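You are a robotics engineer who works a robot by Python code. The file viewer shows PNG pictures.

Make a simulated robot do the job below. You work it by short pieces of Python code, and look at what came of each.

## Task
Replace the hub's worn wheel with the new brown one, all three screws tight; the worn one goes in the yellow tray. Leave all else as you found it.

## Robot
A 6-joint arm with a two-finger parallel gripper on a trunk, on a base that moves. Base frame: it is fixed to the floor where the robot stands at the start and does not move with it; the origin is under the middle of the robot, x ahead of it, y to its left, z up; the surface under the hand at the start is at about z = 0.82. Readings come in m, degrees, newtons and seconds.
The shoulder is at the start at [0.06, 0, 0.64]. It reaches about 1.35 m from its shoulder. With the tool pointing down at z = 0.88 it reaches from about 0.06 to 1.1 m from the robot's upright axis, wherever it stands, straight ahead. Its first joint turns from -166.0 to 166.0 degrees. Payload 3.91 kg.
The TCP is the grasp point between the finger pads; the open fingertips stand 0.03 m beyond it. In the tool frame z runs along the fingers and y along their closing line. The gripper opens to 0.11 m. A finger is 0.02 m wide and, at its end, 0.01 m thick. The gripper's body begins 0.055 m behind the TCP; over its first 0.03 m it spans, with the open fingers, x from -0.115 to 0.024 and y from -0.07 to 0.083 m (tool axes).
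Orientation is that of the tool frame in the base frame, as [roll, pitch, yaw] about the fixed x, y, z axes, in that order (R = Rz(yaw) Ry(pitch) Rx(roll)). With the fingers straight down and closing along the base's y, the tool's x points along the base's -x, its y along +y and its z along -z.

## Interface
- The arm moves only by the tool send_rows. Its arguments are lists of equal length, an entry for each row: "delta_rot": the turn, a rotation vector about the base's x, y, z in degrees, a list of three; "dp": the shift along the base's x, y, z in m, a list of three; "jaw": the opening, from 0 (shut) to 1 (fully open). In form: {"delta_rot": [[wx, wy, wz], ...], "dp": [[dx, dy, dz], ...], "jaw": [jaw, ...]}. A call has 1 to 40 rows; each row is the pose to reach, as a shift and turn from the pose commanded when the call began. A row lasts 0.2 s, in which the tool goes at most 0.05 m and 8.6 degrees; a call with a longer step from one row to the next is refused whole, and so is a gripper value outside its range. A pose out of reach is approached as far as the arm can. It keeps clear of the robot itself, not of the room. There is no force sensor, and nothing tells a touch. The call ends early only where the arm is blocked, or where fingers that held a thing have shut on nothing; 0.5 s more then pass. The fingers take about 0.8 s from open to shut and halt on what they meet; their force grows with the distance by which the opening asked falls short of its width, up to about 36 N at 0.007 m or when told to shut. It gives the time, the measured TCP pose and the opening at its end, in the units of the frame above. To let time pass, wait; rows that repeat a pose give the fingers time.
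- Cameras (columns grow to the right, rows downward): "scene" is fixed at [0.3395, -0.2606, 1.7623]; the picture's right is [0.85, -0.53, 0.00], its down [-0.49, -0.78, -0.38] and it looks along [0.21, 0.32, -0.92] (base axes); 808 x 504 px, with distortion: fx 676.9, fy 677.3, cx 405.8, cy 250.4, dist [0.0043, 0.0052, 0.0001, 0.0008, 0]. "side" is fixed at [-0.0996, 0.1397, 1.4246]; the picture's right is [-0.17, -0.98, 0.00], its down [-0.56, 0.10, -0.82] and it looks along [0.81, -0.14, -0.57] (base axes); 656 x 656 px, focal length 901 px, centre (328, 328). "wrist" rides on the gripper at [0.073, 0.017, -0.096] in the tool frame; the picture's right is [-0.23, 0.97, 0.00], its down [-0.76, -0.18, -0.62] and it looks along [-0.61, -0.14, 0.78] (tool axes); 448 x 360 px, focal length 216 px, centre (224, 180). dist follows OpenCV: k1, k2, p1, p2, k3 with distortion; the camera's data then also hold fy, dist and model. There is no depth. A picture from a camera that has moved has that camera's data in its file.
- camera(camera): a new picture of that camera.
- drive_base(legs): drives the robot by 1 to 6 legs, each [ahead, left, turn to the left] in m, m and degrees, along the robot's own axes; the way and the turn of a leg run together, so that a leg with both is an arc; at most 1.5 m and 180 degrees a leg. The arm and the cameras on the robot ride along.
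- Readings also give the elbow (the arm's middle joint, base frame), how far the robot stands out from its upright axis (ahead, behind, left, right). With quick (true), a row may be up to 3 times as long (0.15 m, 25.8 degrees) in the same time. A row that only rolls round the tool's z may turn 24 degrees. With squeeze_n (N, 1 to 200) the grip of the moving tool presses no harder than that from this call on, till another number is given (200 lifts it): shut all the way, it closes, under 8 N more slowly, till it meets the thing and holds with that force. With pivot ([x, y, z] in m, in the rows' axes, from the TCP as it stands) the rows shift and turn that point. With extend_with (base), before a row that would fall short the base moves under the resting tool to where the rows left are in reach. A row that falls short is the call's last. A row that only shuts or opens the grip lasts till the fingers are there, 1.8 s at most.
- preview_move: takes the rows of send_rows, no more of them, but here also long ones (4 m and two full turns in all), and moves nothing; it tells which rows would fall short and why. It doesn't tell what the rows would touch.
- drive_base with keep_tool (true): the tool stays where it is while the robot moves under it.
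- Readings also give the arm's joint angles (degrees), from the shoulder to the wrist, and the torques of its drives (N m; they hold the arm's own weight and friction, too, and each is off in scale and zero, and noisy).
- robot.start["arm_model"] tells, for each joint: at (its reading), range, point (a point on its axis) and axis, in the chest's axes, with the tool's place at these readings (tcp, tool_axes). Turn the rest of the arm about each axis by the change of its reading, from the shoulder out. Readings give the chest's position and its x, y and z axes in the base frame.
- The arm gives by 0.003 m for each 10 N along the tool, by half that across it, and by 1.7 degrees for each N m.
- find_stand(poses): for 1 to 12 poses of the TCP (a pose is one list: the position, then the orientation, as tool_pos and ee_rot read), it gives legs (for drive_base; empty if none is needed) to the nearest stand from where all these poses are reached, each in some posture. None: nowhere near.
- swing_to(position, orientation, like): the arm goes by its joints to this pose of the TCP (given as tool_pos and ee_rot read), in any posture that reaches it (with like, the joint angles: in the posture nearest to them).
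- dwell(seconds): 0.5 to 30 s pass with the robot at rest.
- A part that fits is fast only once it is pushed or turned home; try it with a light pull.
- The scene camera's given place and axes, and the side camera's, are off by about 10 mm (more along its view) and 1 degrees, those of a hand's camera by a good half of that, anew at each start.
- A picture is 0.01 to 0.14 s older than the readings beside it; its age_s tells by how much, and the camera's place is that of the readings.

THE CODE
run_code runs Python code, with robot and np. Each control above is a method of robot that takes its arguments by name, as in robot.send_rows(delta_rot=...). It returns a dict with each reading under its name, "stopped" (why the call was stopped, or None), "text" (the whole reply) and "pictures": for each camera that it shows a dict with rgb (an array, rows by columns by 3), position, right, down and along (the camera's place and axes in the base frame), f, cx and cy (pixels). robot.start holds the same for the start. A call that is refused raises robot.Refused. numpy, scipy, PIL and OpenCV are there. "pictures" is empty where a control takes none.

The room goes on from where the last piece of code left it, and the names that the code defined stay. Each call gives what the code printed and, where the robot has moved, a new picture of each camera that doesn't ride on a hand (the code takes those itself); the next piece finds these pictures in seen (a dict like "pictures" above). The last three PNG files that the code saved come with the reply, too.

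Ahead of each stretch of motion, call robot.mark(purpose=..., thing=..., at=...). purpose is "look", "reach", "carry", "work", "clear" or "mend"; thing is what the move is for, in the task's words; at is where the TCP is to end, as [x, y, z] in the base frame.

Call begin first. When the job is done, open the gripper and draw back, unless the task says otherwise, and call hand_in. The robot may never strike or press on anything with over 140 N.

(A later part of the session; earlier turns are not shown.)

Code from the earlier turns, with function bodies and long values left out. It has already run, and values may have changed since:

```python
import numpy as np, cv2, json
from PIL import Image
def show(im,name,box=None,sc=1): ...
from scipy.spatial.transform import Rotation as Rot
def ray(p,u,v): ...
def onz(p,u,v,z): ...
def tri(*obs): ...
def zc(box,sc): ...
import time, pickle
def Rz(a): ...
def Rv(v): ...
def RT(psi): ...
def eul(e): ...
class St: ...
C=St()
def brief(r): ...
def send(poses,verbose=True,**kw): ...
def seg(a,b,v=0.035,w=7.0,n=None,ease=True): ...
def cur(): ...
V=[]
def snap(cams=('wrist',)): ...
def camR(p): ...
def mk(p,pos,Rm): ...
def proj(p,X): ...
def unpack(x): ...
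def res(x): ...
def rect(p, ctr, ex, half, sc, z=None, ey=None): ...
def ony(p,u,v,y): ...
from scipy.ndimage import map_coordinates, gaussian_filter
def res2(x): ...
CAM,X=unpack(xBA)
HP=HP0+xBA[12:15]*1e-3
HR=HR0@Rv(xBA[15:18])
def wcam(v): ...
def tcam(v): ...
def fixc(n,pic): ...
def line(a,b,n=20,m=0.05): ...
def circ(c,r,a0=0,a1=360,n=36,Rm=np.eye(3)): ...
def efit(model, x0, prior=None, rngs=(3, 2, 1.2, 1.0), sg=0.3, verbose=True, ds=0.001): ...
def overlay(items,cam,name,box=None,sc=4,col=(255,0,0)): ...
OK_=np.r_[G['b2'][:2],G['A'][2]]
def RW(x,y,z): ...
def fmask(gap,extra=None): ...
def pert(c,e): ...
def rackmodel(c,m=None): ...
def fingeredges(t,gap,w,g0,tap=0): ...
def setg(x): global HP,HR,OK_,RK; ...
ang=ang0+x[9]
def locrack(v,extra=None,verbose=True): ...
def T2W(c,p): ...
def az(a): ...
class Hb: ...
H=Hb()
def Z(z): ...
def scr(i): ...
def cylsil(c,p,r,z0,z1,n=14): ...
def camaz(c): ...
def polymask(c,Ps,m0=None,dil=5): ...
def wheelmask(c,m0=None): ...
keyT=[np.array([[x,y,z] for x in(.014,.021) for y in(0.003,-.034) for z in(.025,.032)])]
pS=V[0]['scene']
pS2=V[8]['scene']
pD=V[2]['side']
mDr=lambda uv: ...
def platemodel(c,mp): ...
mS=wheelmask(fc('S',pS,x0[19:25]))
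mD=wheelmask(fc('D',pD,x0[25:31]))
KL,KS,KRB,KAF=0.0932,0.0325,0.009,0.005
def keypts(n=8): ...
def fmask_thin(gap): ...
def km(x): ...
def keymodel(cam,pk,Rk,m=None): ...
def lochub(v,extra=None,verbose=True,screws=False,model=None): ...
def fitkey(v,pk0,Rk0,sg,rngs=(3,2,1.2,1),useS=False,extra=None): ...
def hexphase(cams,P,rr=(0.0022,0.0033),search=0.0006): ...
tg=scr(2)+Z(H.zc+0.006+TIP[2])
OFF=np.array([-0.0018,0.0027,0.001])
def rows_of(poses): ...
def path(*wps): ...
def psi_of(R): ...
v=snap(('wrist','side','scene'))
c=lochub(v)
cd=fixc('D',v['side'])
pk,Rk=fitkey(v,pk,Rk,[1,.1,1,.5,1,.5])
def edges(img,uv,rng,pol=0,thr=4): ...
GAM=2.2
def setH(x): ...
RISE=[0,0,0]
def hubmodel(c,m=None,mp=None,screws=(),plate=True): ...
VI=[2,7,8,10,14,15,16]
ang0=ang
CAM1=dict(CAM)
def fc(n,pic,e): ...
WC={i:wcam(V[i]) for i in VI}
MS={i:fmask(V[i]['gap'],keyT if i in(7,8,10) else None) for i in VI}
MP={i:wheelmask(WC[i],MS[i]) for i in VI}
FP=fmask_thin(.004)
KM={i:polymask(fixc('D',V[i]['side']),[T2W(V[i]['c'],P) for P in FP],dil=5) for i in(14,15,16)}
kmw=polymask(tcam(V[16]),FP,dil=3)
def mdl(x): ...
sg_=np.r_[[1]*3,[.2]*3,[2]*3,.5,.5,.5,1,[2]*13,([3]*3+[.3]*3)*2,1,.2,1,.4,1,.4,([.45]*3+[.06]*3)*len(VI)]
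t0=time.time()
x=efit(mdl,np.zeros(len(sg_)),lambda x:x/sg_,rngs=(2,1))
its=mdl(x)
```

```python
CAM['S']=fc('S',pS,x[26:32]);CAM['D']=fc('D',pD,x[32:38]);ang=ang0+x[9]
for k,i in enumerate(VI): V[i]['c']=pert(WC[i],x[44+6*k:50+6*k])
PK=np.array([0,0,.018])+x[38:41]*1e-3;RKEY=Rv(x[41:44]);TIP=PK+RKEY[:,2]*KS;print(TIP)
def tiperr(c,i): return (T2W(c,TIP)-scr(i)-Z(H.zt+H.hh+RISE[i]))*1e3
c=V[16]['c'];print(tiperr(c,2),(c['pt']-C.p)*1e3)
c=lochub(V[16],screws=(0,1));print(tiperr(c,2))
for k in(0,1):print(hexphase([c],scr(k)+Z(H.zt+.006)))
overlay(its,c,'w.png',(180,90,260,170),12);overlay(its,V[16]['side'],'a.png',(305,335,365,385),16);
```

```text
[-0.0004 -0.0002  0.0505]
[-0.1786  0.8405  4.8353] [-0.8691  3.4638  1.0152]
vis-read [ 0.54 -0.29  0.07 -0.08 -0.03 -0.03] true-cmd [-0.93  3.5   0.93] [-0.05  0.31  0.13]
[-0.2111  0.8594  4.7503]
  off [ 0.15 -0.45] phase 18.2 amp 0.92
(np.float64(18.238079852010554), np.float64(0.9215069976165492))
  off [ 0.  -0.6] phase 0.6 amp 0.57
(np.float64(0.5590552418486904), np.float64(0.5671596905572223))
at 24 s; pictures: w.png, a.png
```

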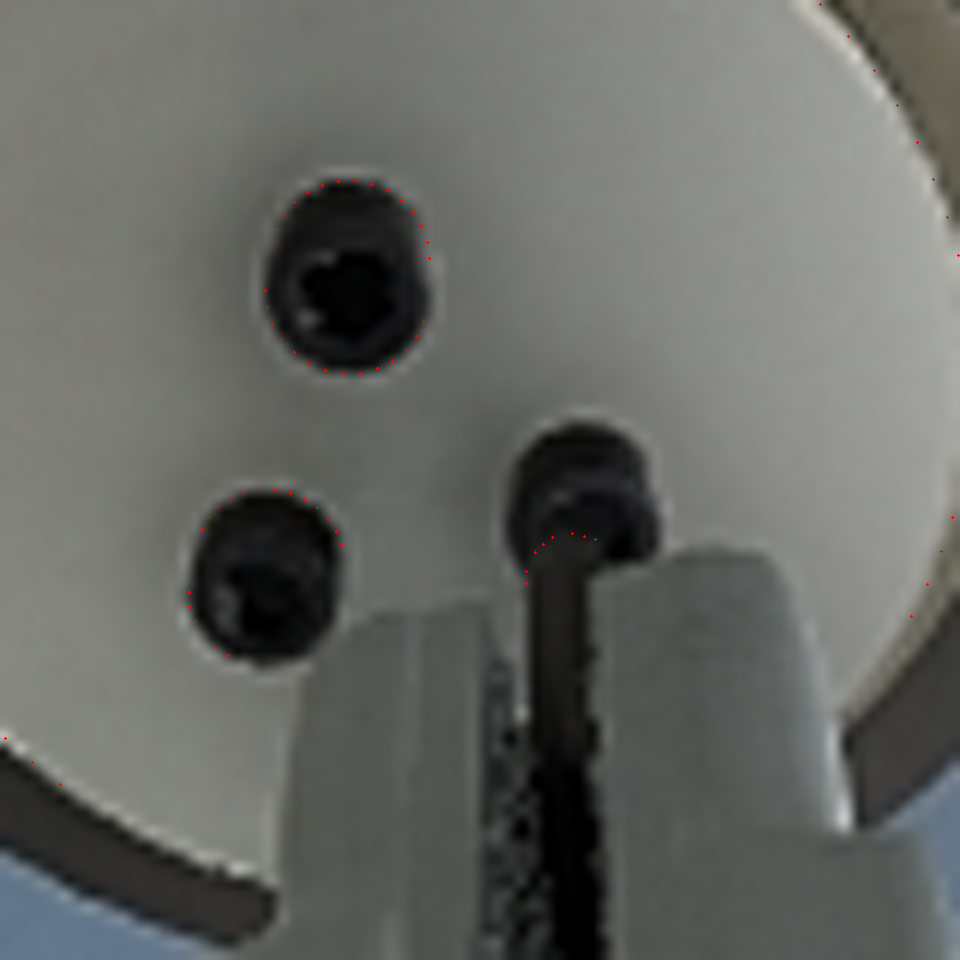

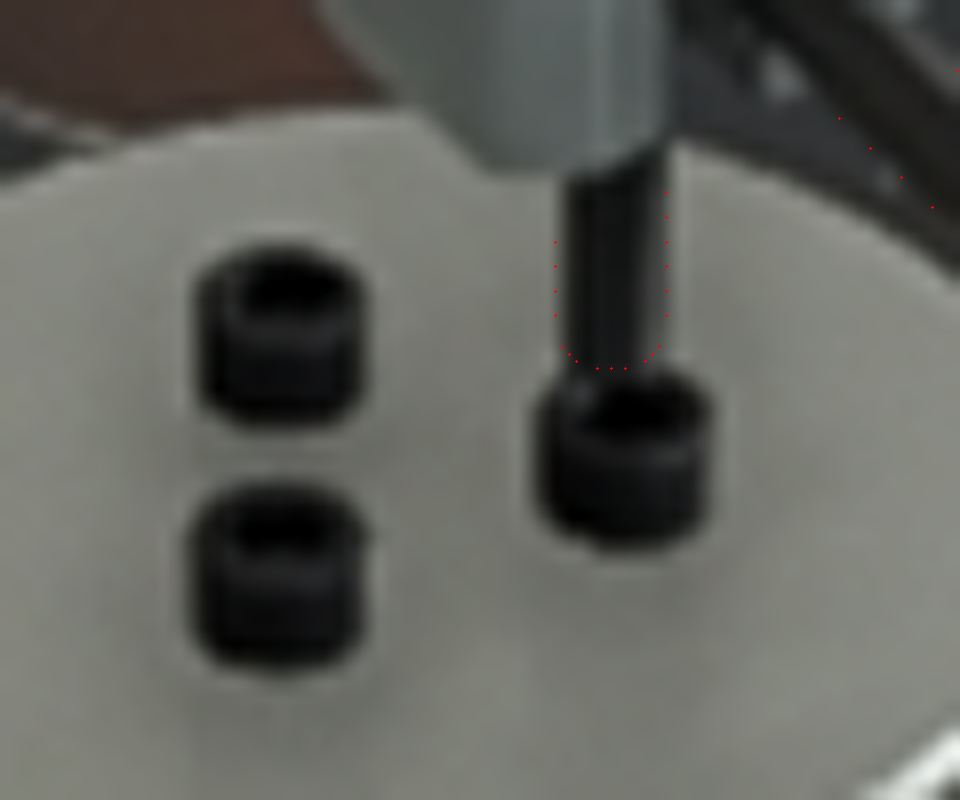

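```python
def look(i,pics=True,others=None):
    v=snap(('wrist','side'));c=lochub(v,screws=[k for k in range(3) if k!=i and RISE[k]==0] if others is None else others)
    e=tiperr(c,i);print('   TIP ERR',e.round(2),'psi',round(psi_of(c['Rt']),1))
    if pics:
        cd=fixc('D',v['side']);its=keymodel(cd,T2W(c,PK),c['Rt']@RKEY)+keymodel(c,T2W(c,PK),c['Rt']@RKEY,lambda uv:uv[:,1]<142)+v['its']
        a=overlay(its,c,None,(185,90,255,170),10);b=overlay(its,cd,None,(298,315,368,395),10)
        Image.fromarray(np.hstack([a,b])).save('w.png')
    return e
r=send(path(dict(d=[0.0002,-0.00085,-0.0035],n=1)))
e=look(2)
```

```text
t 24.7 pos [0.4878, 0.0271, 1.0264] err mm [-1.7  2.7  0.3] rot [-179.9, 0.2, 20.3] erot [0.02 0.22 0.3 ] gap 0.004 stop None
   q [-3.6, -16.3, 0.0, 109.9, 0.1, 86.4, 163.3] tau [0.39, -8.08, -2.07, -19.55, -0.33, 0.44, 0.16]
view 17
vis-read [ 0.8  -0.26  0.84 -0.05  0.05 -0.06] true-cmd [-1.16  2.74  1.37] [0.   0.27 0.25]
   TIP ERR [-0.2  -0.7   1.69] psi -159.7
at 25 s; pictures: scene, side, w.png
```

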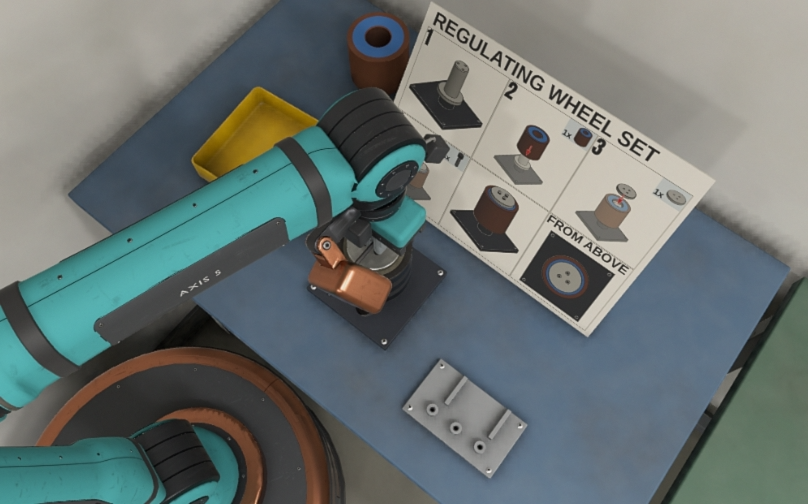

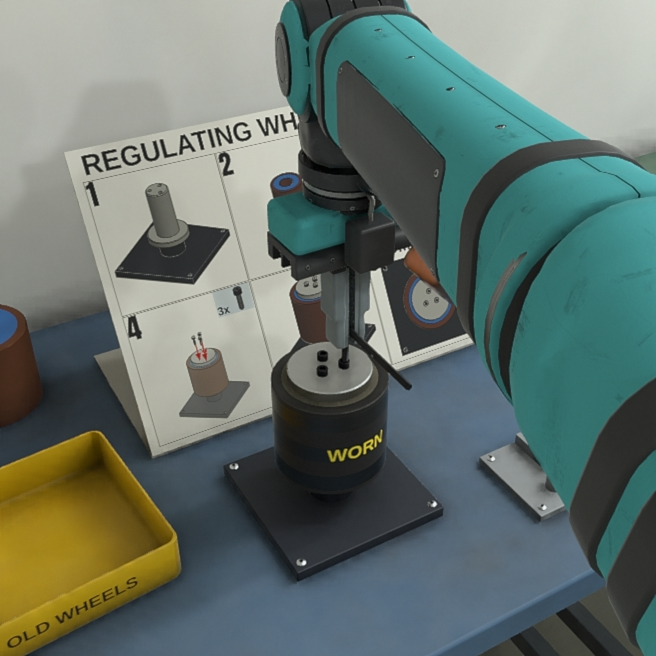

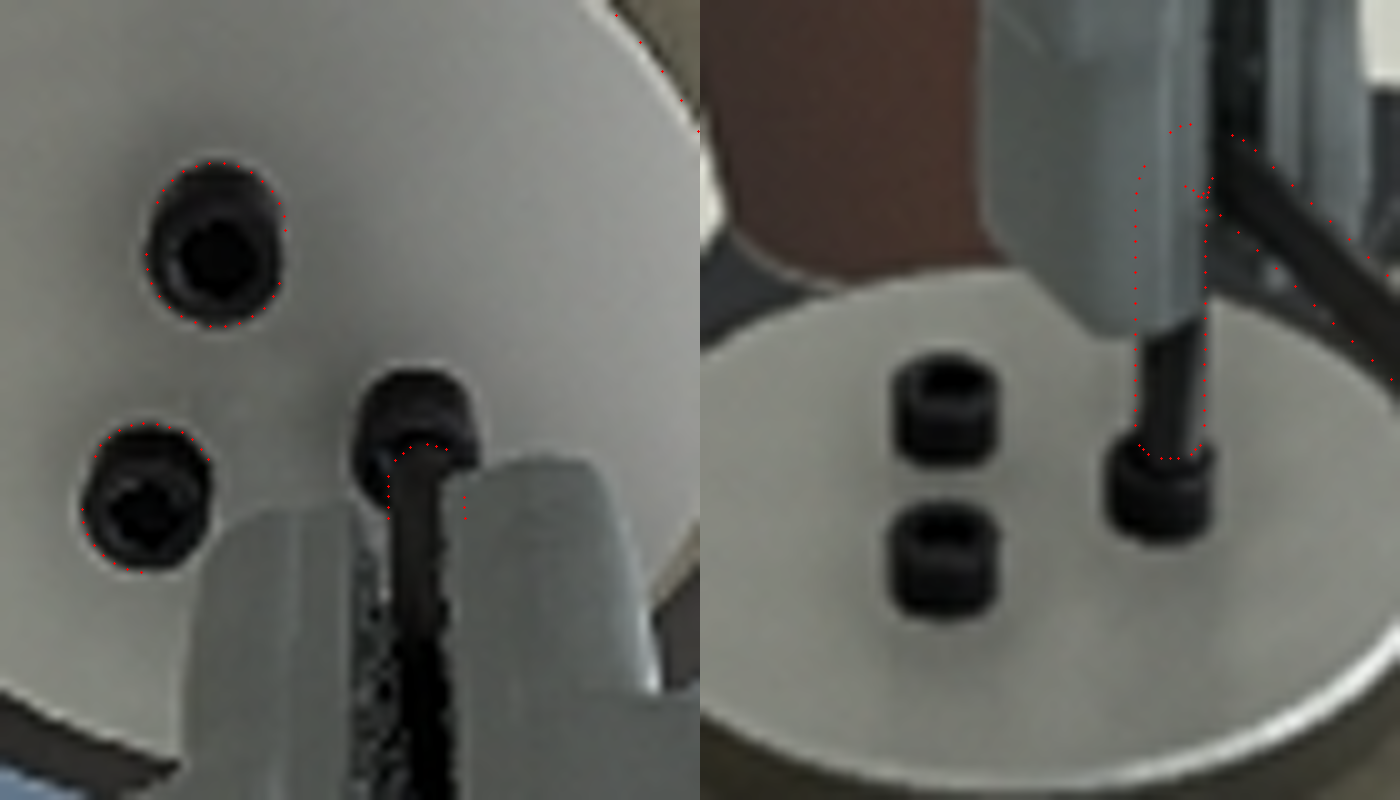

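```python
robot.mark(purpose='work',thing='first screw',at=list(C.p+Z(-0.005)))
r=send(path(dict(d=[0.00015,0.0005,-0.001],n=1),dict(d=[0,0,-0.0042],n=2)))
e=look(2)
```

```text
t 25.6 pos [0.4883, 0.0284, 1.0229] err mm [-1.4  3.5  2. ] rot [-180.0, 0.3, 20.3] erot [-0.1   0.28  0.3 ] gap 0.004 stop None
   q [-3.8, -16.2, 0.0, 110.4, -0.1, 86.0, 163.5] tau [-0.66, -7.56, -1.88, -18.91, 0.23, 0.24, 0.15]
view 18
vis-read [ 0.9  -0.09 -0.19 -0.09  0.02 -0.11] true-cmd [-0.84  3.17  1.93] [-0.17  0.29  0.25]
   TIP ERR [ 0.25  0.07 -2.95] psi -159.7
at 26 s; pictures: scene, side, w.png
```

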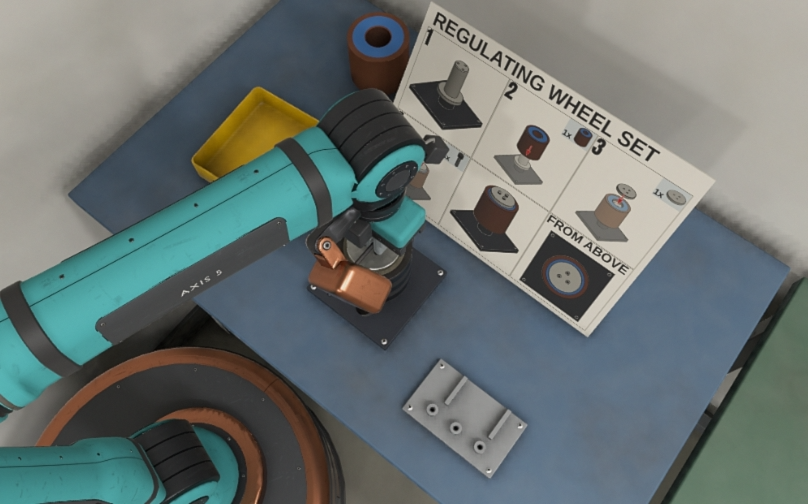

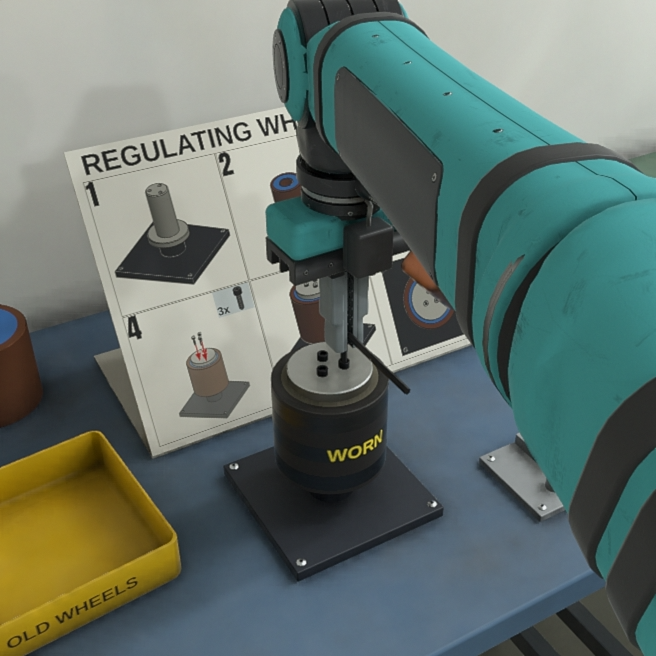

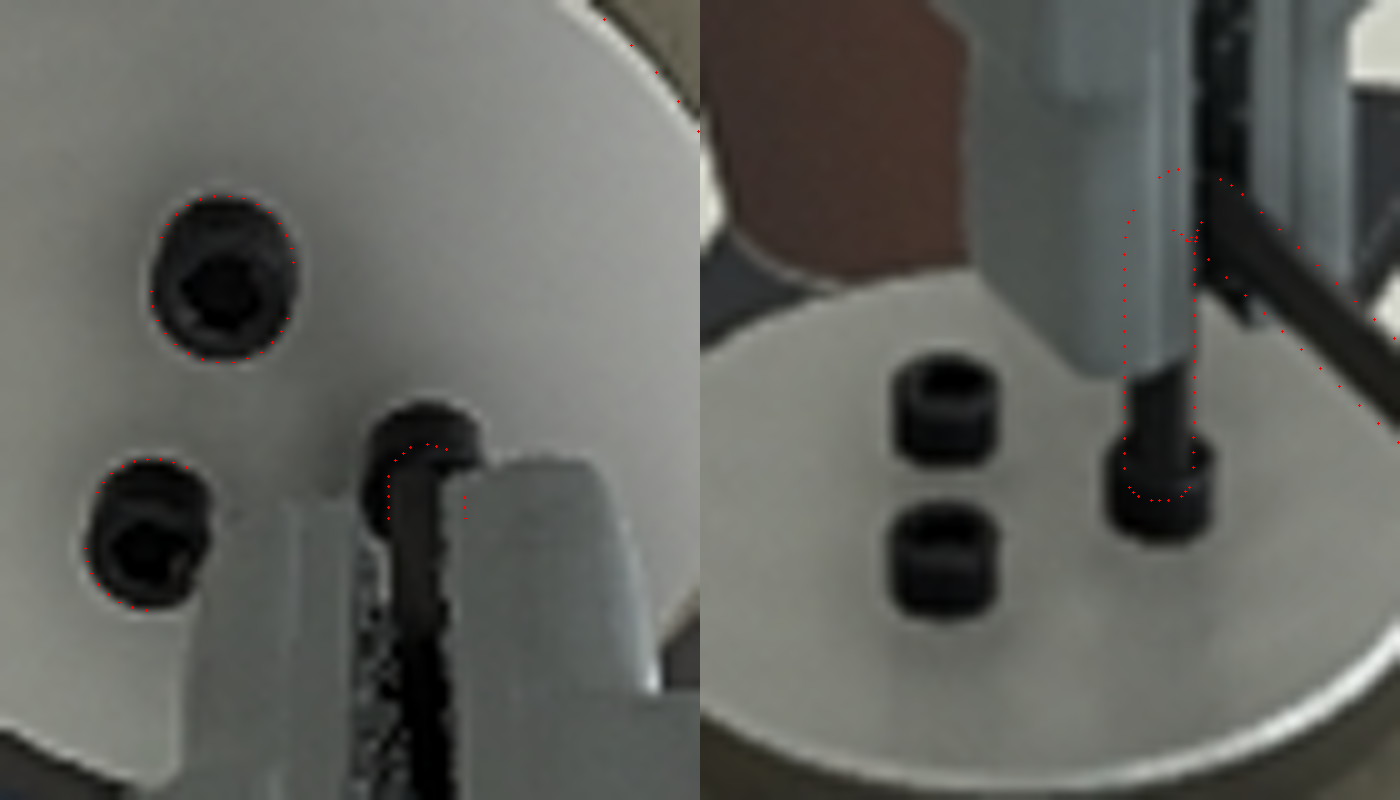

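```python
r=send(path(dict(d=[-0.0001,-0.0001,-0.0006],turn=5,n=1),dict(turn=10,n=2)))
e=look(2)
if r['finger_gap']<0.0052:
    r=send(path(dict(turn=15,n=2)))
    e=look(2)
pk,Rk=fitkey(V[-1],PK,RKEY,[.5,.3,.5,3,1,5])
```

```text
t 26.6 pos [0.4878, 0.0285, 1.0229] err mm [-1.8  3.7  2.6] rot [179.8, 0.1, 35.1] erot [-0.22 -0.03  0.1 ] gap 0.004 stop None
   q [-3.8, -16.4, 0.0, 110.5, -0.2, 85.6, 148.8] tau [-0.25, -8.91, -2.03, -15.95, -0.1, 1.48, 0.19]
view 19
vis-read [ 0.83 -0.32  0.19 -0.05  0.02 -0.02] true-cmd [-1.08  3.5   2.39] [-0.26 -0.05  0.04]
   TIP ERR [ 0.2   0.1  -3.09] psi -145.0
t 27.4 pos [0.4879, 0.0287, 1.0229] err mm [-1.7  3.9  2.6] rot [179.8, 0.3, 49.9] erot [-0.36  0.04 -0.1 ] gap 0.004 stop None
   q [-3.9, -16.3, 0.0, 110.5, -0.3, 85.8, 134.0] tau [1.08, -8.03, -2.14, -16.77, -0.24, 0.89, 0.12]
view 20
vis-read [ 1.34  0.13 -0.32 -0.11  0.   -0.02] true-cmd [-1.13  3.85  2.49] [-0.45  0.06 -0.08]
   TIP ERR [ 0.08  0.16 -2.99] psi -130.1
n 61 med px 0.117
corner [-0.64  0.01 17.77] rot [ 2.04 -0.69  1.51] tip [-1.02 -1.15 50.25] sd [0.3  0.27 0.25 1.62 0.35 0.48]
at 27 s; pictures: scene, side, w.png
```

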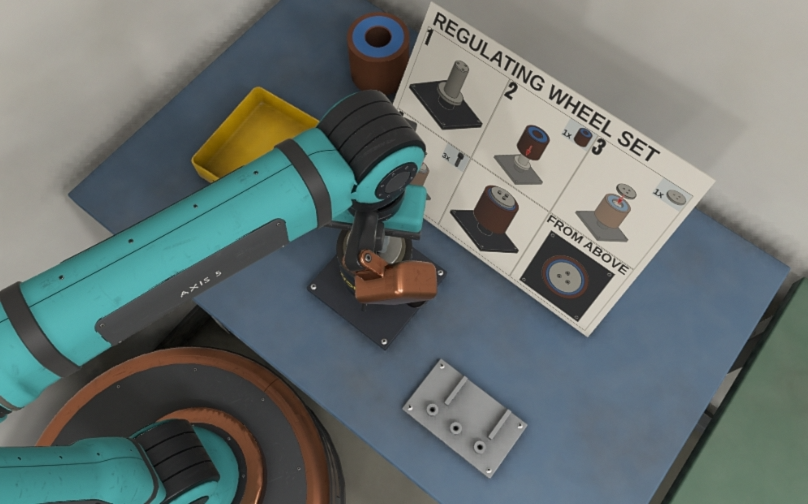

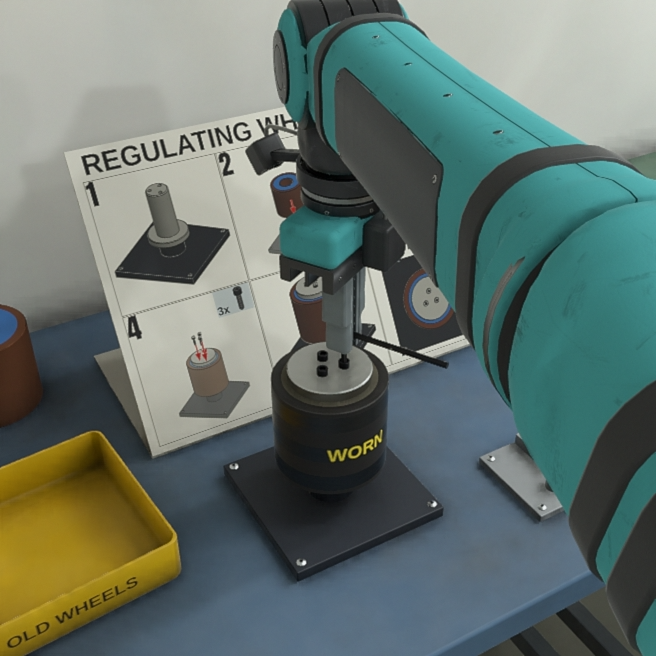

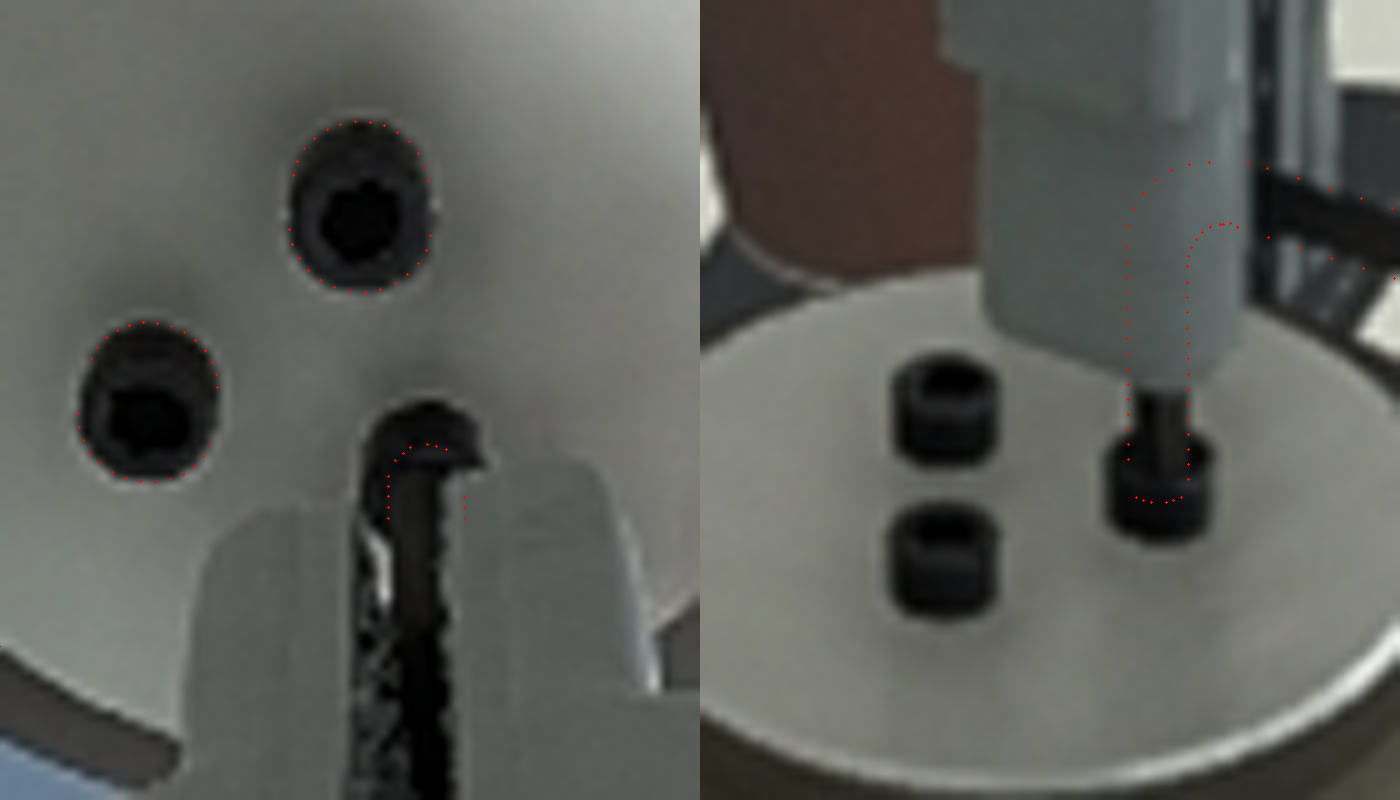

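```python
r=send(path(dict(turn=30,n=3)))
e=look(2,False)
if r['finger_gap']<0.0048:
    r=send(path(dict(turn=90,w=18)))
e=look(2)
```

```text
t 28.5 pos [0.488, 0.0273, 1.0227] err mm [-1.6  2.5  2.4] rot [179.7, 0.2, 79.8] erot [-0.25 -0.26 -0.2 ] gap 0.004 stop None
   q [-3.9, -16.4, 0.0, 110.5, -0.2, 85.6, 104.0] tau [1.19, -7.8, -2.14, -16.63, -0.35, 0.61, 0.15]
view 21
vis-read [ 0.76  1.09  0.14 -0.14 -0.03  0.04] true-cmd [-1.58  4.01  2.66] [-0.34 -0.19 -0.12]
   TIP ERR [-0.02  0.22 -2.82] psi -100.1
t 29.9 pos [0.4879, 0.0269, 1.0229] err mm [-1.7  2.1  2.6] rot [179.9, -0.3, 170.1] erot [0.15 0.28 0.1 ] gap 0.004 stop None
   q [-3.6, -16.2, 0.0, 110.3, 0.2, 86.1, 13.7] tau [0.65, -4.7, -2.11, -17.3, 0.05, -0.99, 0.14]
view 22
vis-read [-0.18  1.55  0.22 -0.1  -0.08 -0.07] true-cmd [-2.02  3.6   2.74] [-0.01  0.25 -0.05]
   TIP ERR [-0.19  0.15 -2.74] psi -10.1
at 30 s; pictures: scene, side, w.png
```

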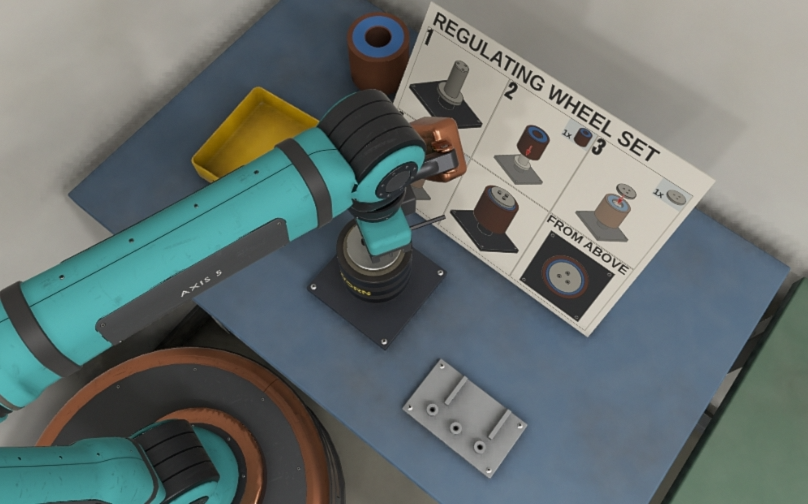

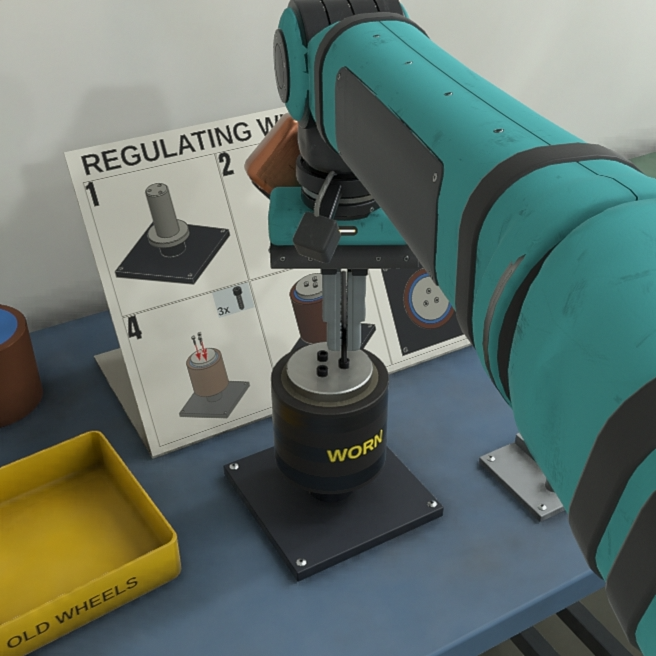

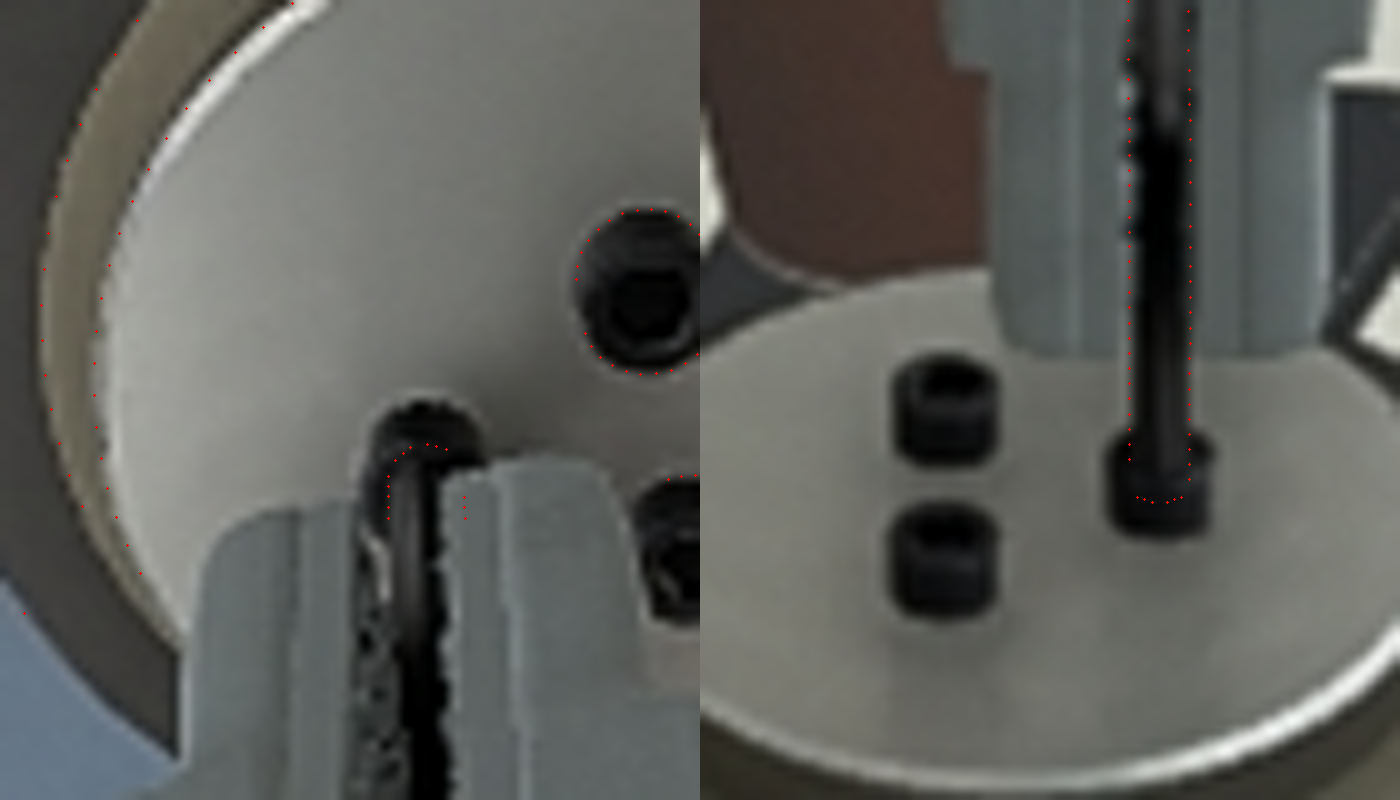

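```python
r=send(path(dict(d=[0,0,0.0005],turn=8,n=1),dict(turn=172)))
e=look(2,False)
r=send(path(dict(d=[0,0,0.0065],n=1),dict(n=1),dict(turn=-300)))
e=look(2)
def rise(v,i,z0=None,top=True):
    cd=fixc('D',v['side']);z0=RISE[i] if z0 is None else z0
    def m_(x):
        a,b=cylsil(cd,scr(i)+x[1]*1e-3*az(80),H.rh,H.zt+x[0]*1e-3,H.zt+H.hh+x[0]*1e-3,24)
        return [(cd,b,0),(cd,a[:6],0),(cd,a[-7:],0)]
    return efit(m_,[z0*1e3,0],verbose=False,rngs=(2,1)).round(2)
for k in(16,18,20,21,22,23,24): print(k,rise(V[k],2),rise(V[k],1))
```

```text
t 32.2 pos [0.4877, 0.0264, 1.0226] err mm [-1.9  1.6  1.8] rot [179.8, 0.2, -10.2] erot [-0.16  0.23 -0.2 ] gap 0.004 stop None
   q [-3.8, -16.2, 0.0, 110.3, -0.1, 86.1, -166.0] tau [-0.56, -5.31, -2.03, -16.43, 0.19, 0.46, 0.29]
view 23
vis-read [ 1.16  0.19  0.41  0.02  0.06 -0.15] true-cmd [-1.01  3.02  2.8 ] [-0.11  0.28 -0.31]
   TIP ERR [ 0.09  0.1  -2.18] psi 169.7
t 35.7 pos [0.4879, 0.0274, 1.0277] err mm [-1.7  2.6  0.4] rot [179.9, 0.0, 50.1] erot [-0.06 -0.08  0.1 ] gap 0.004 stop None
   q [-3.8, -16.3, 0.0, 109.9, -0.1, 86.2, 133.8] tau [0.72, -8.76, -1.61, -19.56, -0.28, 0.46, 0.13]
view 24
vis-read [ 1.22  0.32  0.11 -0.13 -0.01 -0.  ] true-cmd [-0.53  4.22  0.99] [-0.21 -0.08  0.09]
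   TIP ERR [0.8  0.75 2.51] psi -129.9
16 [0.01 0.04] [0.03 0.07]
18 [-0.04  0.03] [0.02 0.07]
20 [-0.04  0.02] [0.04 0.07]
21 [0.05 0.04] [0.05 0.06]
22 [0.38 0.06] [0.05 0.08]
23 [0.75 0.02] [0.05 0.08]
24 [0.81 0.06] [0.06 0.07]
at 36 s; pictures: scene, side, w.png
```

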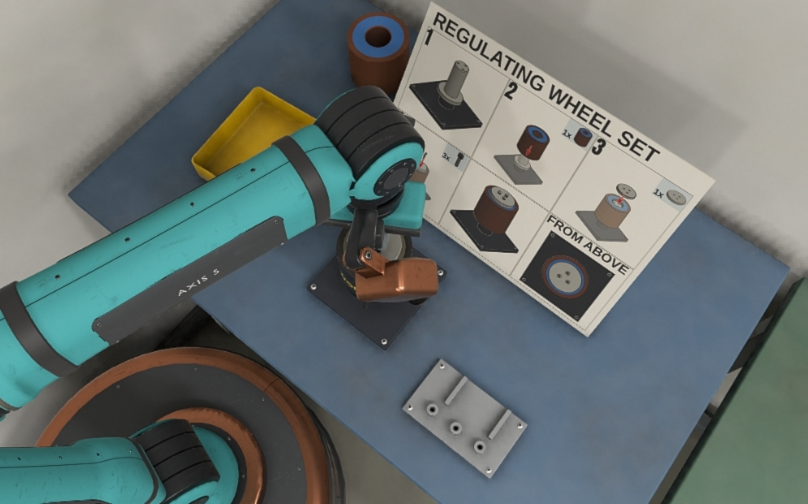

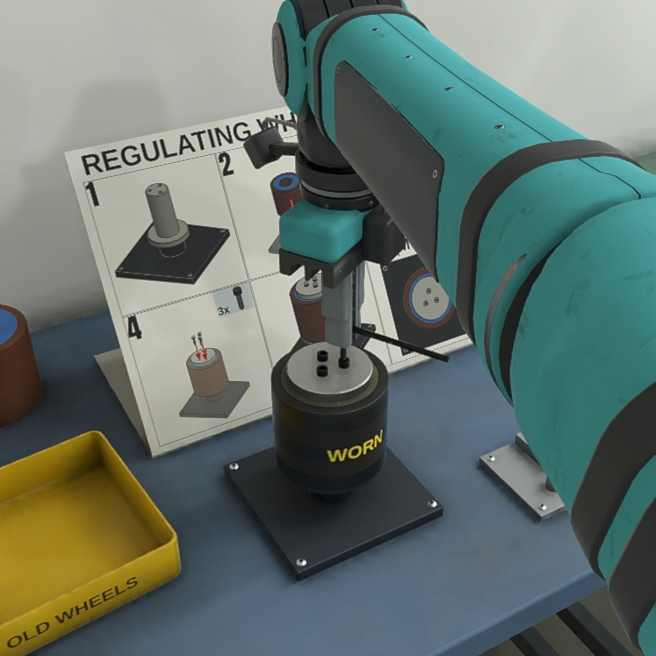

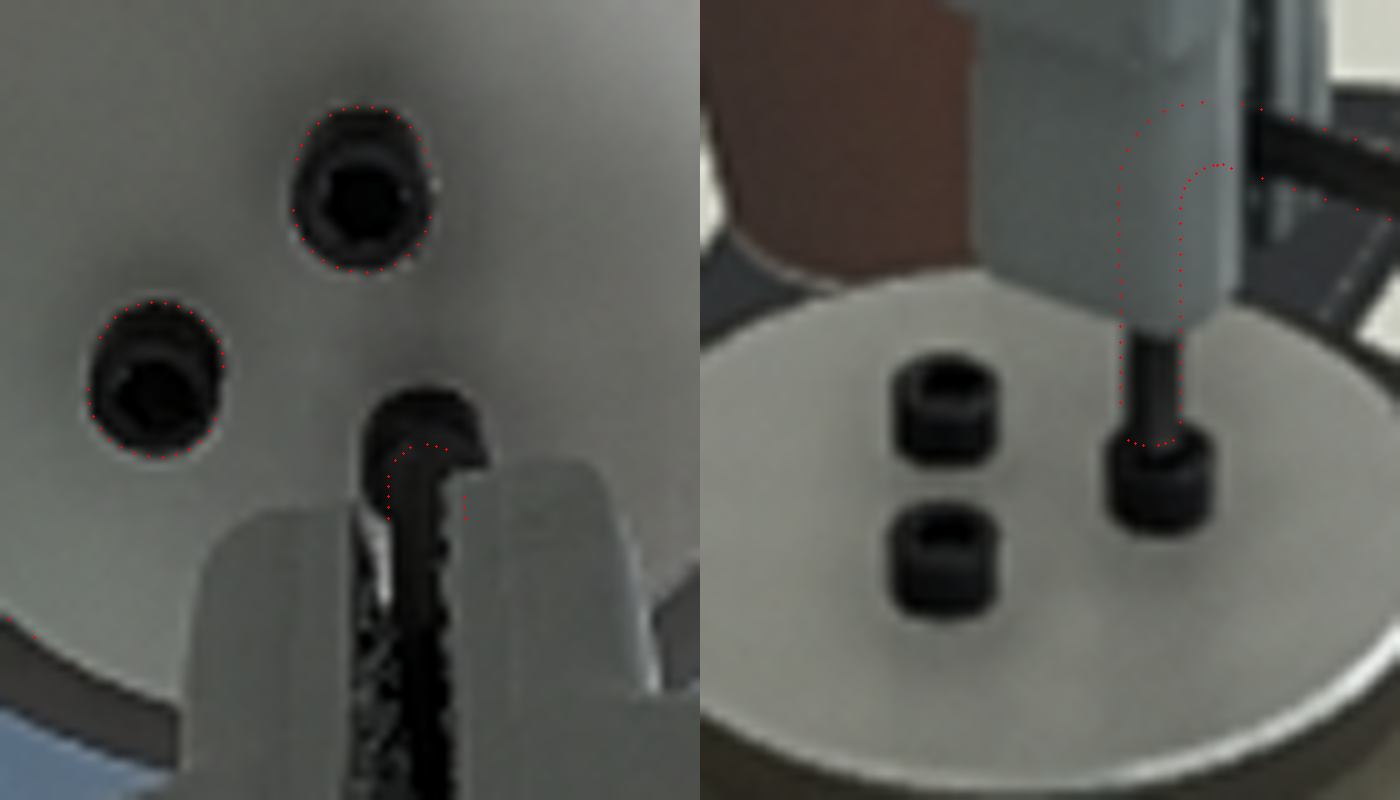

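```python
def upd(i,v=None):
    v=v or V[-1];x=rise(v,i,z0=RISE[i]+upd.d);RISE[i]=max(x[0]*1e-3,1e-6);return x
upd.d=0.0006
def insert(i,e,turn=0,pre=0.0008,g=0.8,verbose=True):
    d1=np.r_[-g*e[:2],-max(e[2]-0.8,0)]*1e-3
    d2=Z(-(min(e[2],0.8)+3.0)*1e-3-pre)
    r=send(path(dict(d=d1,turn=turn,n=1),dict(d=d2,n=2)),verbose)
    return look(i)
print(upd(2));e=tiperr(V[-1]['c'],2);print(e)
e=insert(2,e,-5)
```

```text
[0.83 0.07]
[0.801  0.7511 1.6767]
t 36.6 pos [0.4886, 0.0279, 1.0239] err mm [-0.3  3.7  2.1] rot [-179.9, -0.1, 45.1] erot [0.14 0.   0.1 ] gap 0.004 stop None
   q [-3.6, -16.4, 0.0, 110.4, 0.1, 85.7, 138.5] tau [0.69, -8.91, -1.8, -17.88, -0.81, 0.83, 0.15]
view 25
vis-read [ 0.57 -0.21 -0.48 -0.16 -0.02  0.01] true-cmd [-0.71  3.86  1.82] [-0.03 -0.07  0.14]
   TIP ERR [-0.03 -0.02 -2.97] psi -134.9
at 37 s; pictures: scene, side, w.png
```

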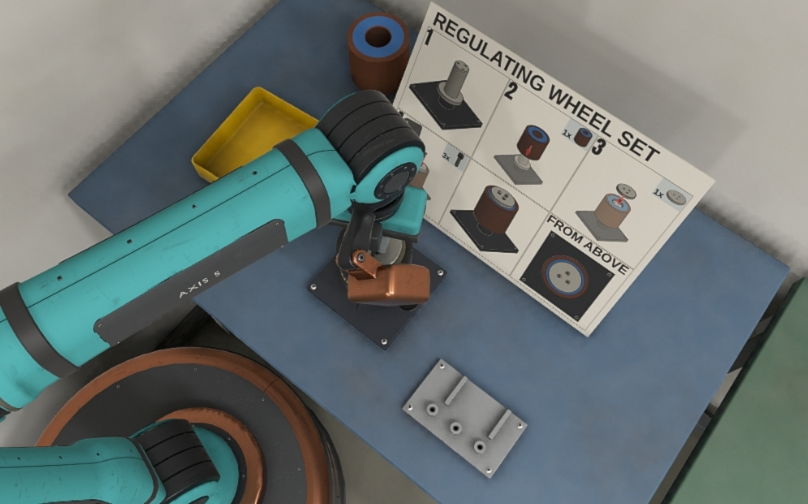

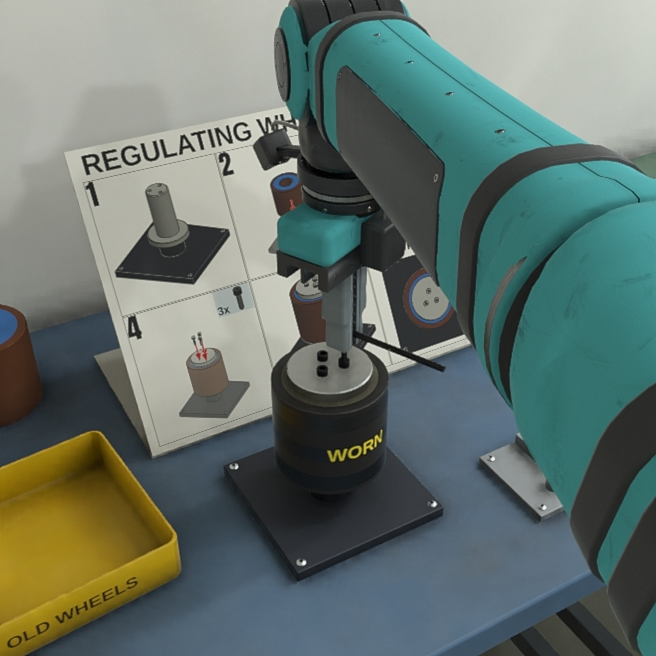

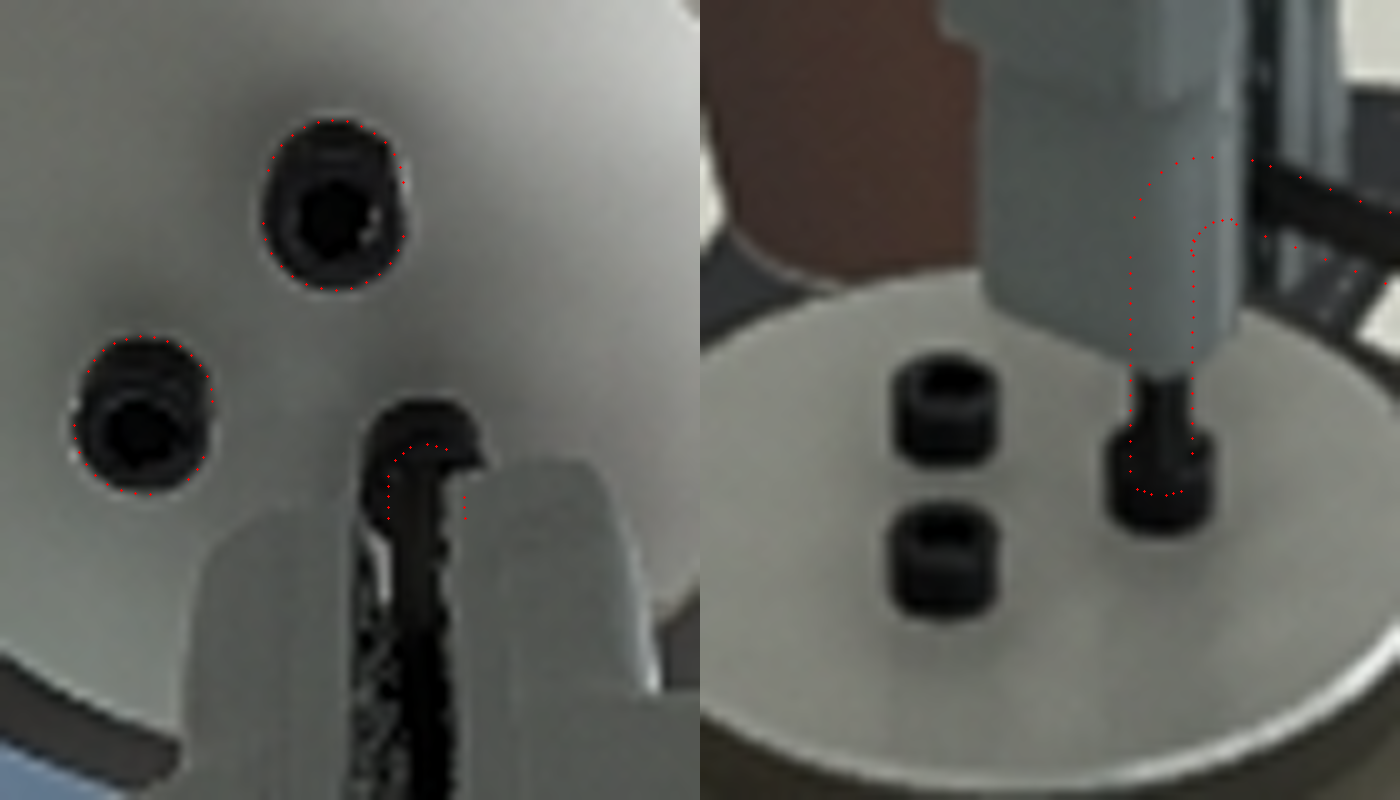

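```python
def stroke_out(i,verbose=True):
    t=172-psi_of(C.R)
    r=send(path(dict(turn=t),dict(d=[0,0,0.003],n=1),dict(d=[0,0,0.004],n=1),dict(turn=-305)),verbose)
    r0=RISE[i];e=look(i);x=upd(i);e=tiperr(V[-1]['c'],i);print('   RISE',x,'gain',round((RISE[i]-r0)*1e3,2))
    return e,(RISE[i]-r0)*1e3,r
for k in range(2):
    e,g,r=stroke_out(2)
    if g<0.6 or r['stopped'] or k==1: break
    e=insert(2,e)
    if e[2]>-2.2: break
```

```text
t 43.7 pos [0.4871, 0.0243, 1.028] err mm [-1.8  0.1 -0.8] rot [179.9, 0.2, 47.1] erot [-0.21  0.06  0.1 ] gap 0.004 stop None
   q [-3.6, -16.4, 0.0, 109.8, -0.2, 86.5, 136.5] tau [0.51, -8.86, -2.08, -19.3, -0.39, 0.36, 0.13]
view 26
vis-read [ 1.17  1.12  0.54 -0.1  -0.02  0.  ] true-cmd [-1.2   2.57  0.58] [-0.26  0.    0.08]
   TIP ERR [-0.59 -1.52  2.79] psi -132.9
   RISE [ 1.65 -0.02] gain 0.82
t 44.5 pos [0.4877, 0.028, 1.0228] err mm [-1.7  2.5 -0.3] rot [179.8, 0.3, 47.0] erot [-0.36  0.06  0.  ] gap 0.004 stop None
   q [-4.0, -16.2, 0.0, 110.2, -0.4, 86.1, 136.9] tau [-0.77, -7.6, -2.08, -18.65, 0.13, -0.11, 0.19]
view 27
vis-read [ 0.6   0.26  0.48 -0.11  0.01  0.01] true-cmd [-0.91  3.29  1.42] [-0.48  0.12  0.09]
   TIP ERR [ 0.07  0.22 -2.96] psi -132.9
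t 50.6 pos [0.4884, 0.0281, 1.0298] err mm [-1.   2.6 -0.3] rot [-179.8, 0.1, 47.3] erot [0.06 0.21 0.3 ] gap 0.004 stop None
   q [-3.6, -16.3, 0.0, 109.7, 0.2, 86.6, 136.4] tau [0.93, -8.86, -1.78, -19.55, -0.22, 0.45, 0.08]
view 28
vis-read [ 0.15  0.25 -0.02 -0.12 -0.03 -0.03] true-cmd [-1.19  3.    0.35] [0.05 0.14 0.26]
   TIP ERR [-0.23  0.39  2.97] psi -132.7
   RISE [2.22 0.06] gain 0.57
at 51 s; pictures: scene, side, w.png
```

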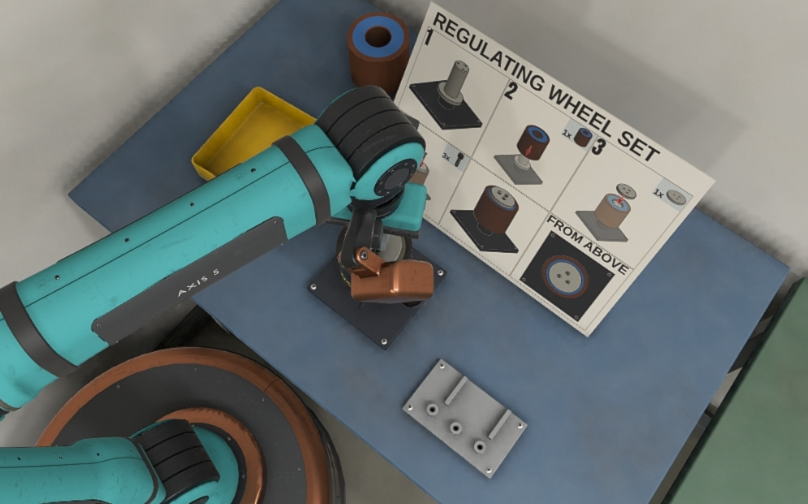

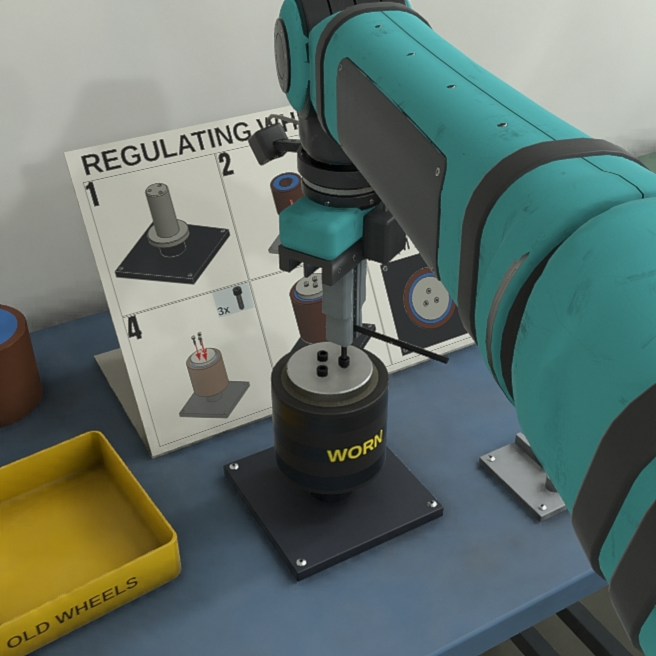

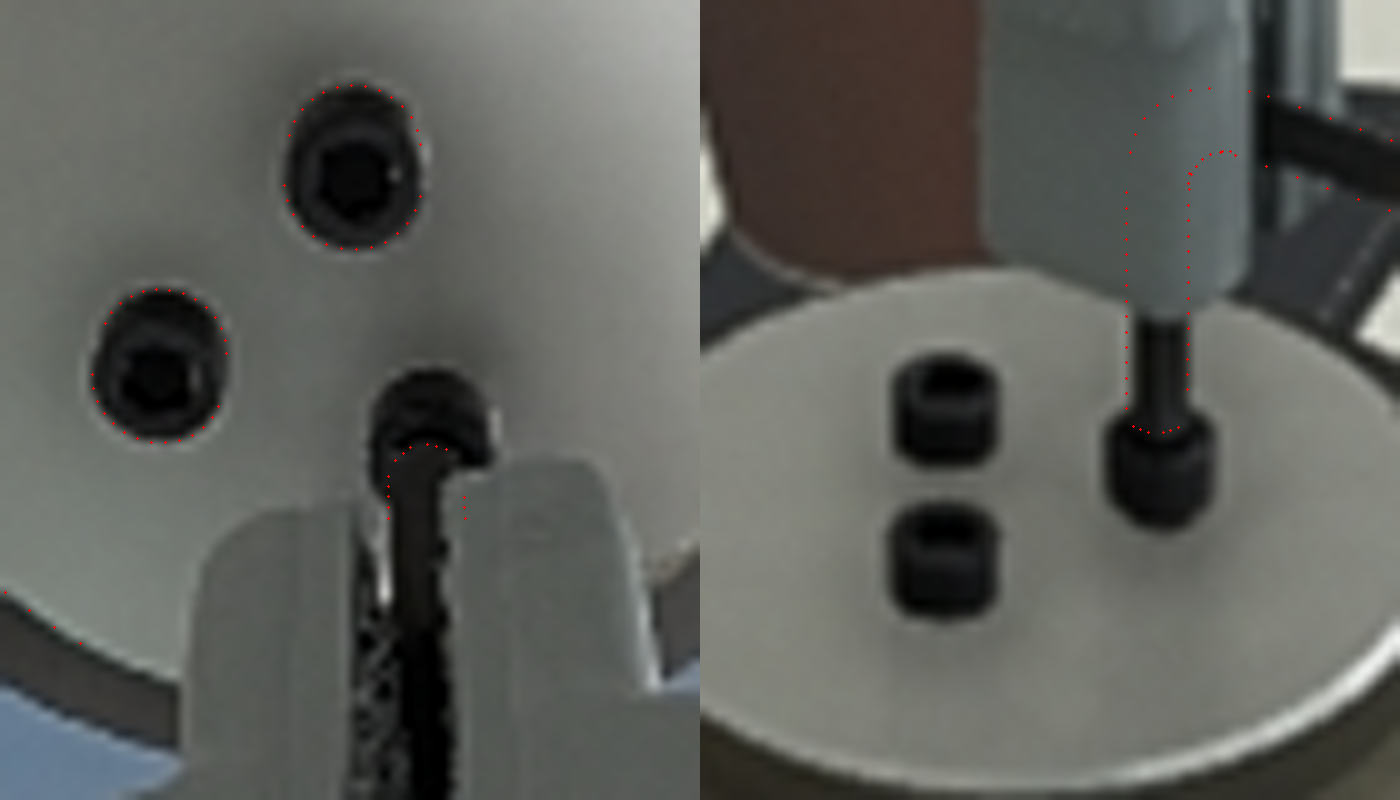

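```python
def rise(v,i,z0=None):
    cd=fixc('D',v['side']);z0=RISE[i] if z0 is None else z0;a=camaz(cd)
    def m_(x):
        p=scr(i)+x[1]*1e-3*az(80)+Z(H.zt+x[0]*1e-3);q=p+Z(H.hh)
        return [(cd,circ(p,H.rh,a-90,a-35,10),0),(cd,circ(p,H.rh,a+40,a+95,10),0),(cd,circ(q,H.rh,a+90,a+135,8),0),(cd,circ(q,H.rh,a+230,a+275,8),0)]
    return efit(m_,[z0*1e3,0],verbose=False,rngs=(2,1,1)).round(2)
for k in(2,16,18,20,21,22,23,24,25,26,27,28): print(k,rise(V[k],2,0.001),rise(V[k],1),rise(V[k],0))
```

```text
2 [-0.05  0.02] [-0.05  0.07] [-0.08  0.14]
16 [-0.01  0.06] [-0.03  0.06] [-0.12  0.12]
18 [-0.    0.06] [-0.02  0.08] [-0.09  0.13]
20 [0.02 0.06] [-0.02  0.09] [-0.08  0.12]
21 [0.1  0.05] [-0.03  0.07] [-0.12  0.13]
22 [0.25 0.03] [-0.    0.09] [-0.15  0.11]
23 [0.75 0.03] [-0.04  0.07] [-0.1   0.12]
24 [0.84 0.09] [-0.01  0.07] [-0.09  0.11]
25 [0.86 0.04] [-0.02  0.07] [-0.08  0.13]
26 [1.74 0.02] [-0.04  0.07] [-0.11  0.13]
27 [1.68 0.09] [-0.03  0.07] [-0.09  0.13]
28 [2.38 0.08] [-0.02  0.08] [-0.11  0.12]
at 51 s; pictures: none, as the robot has not moved
```

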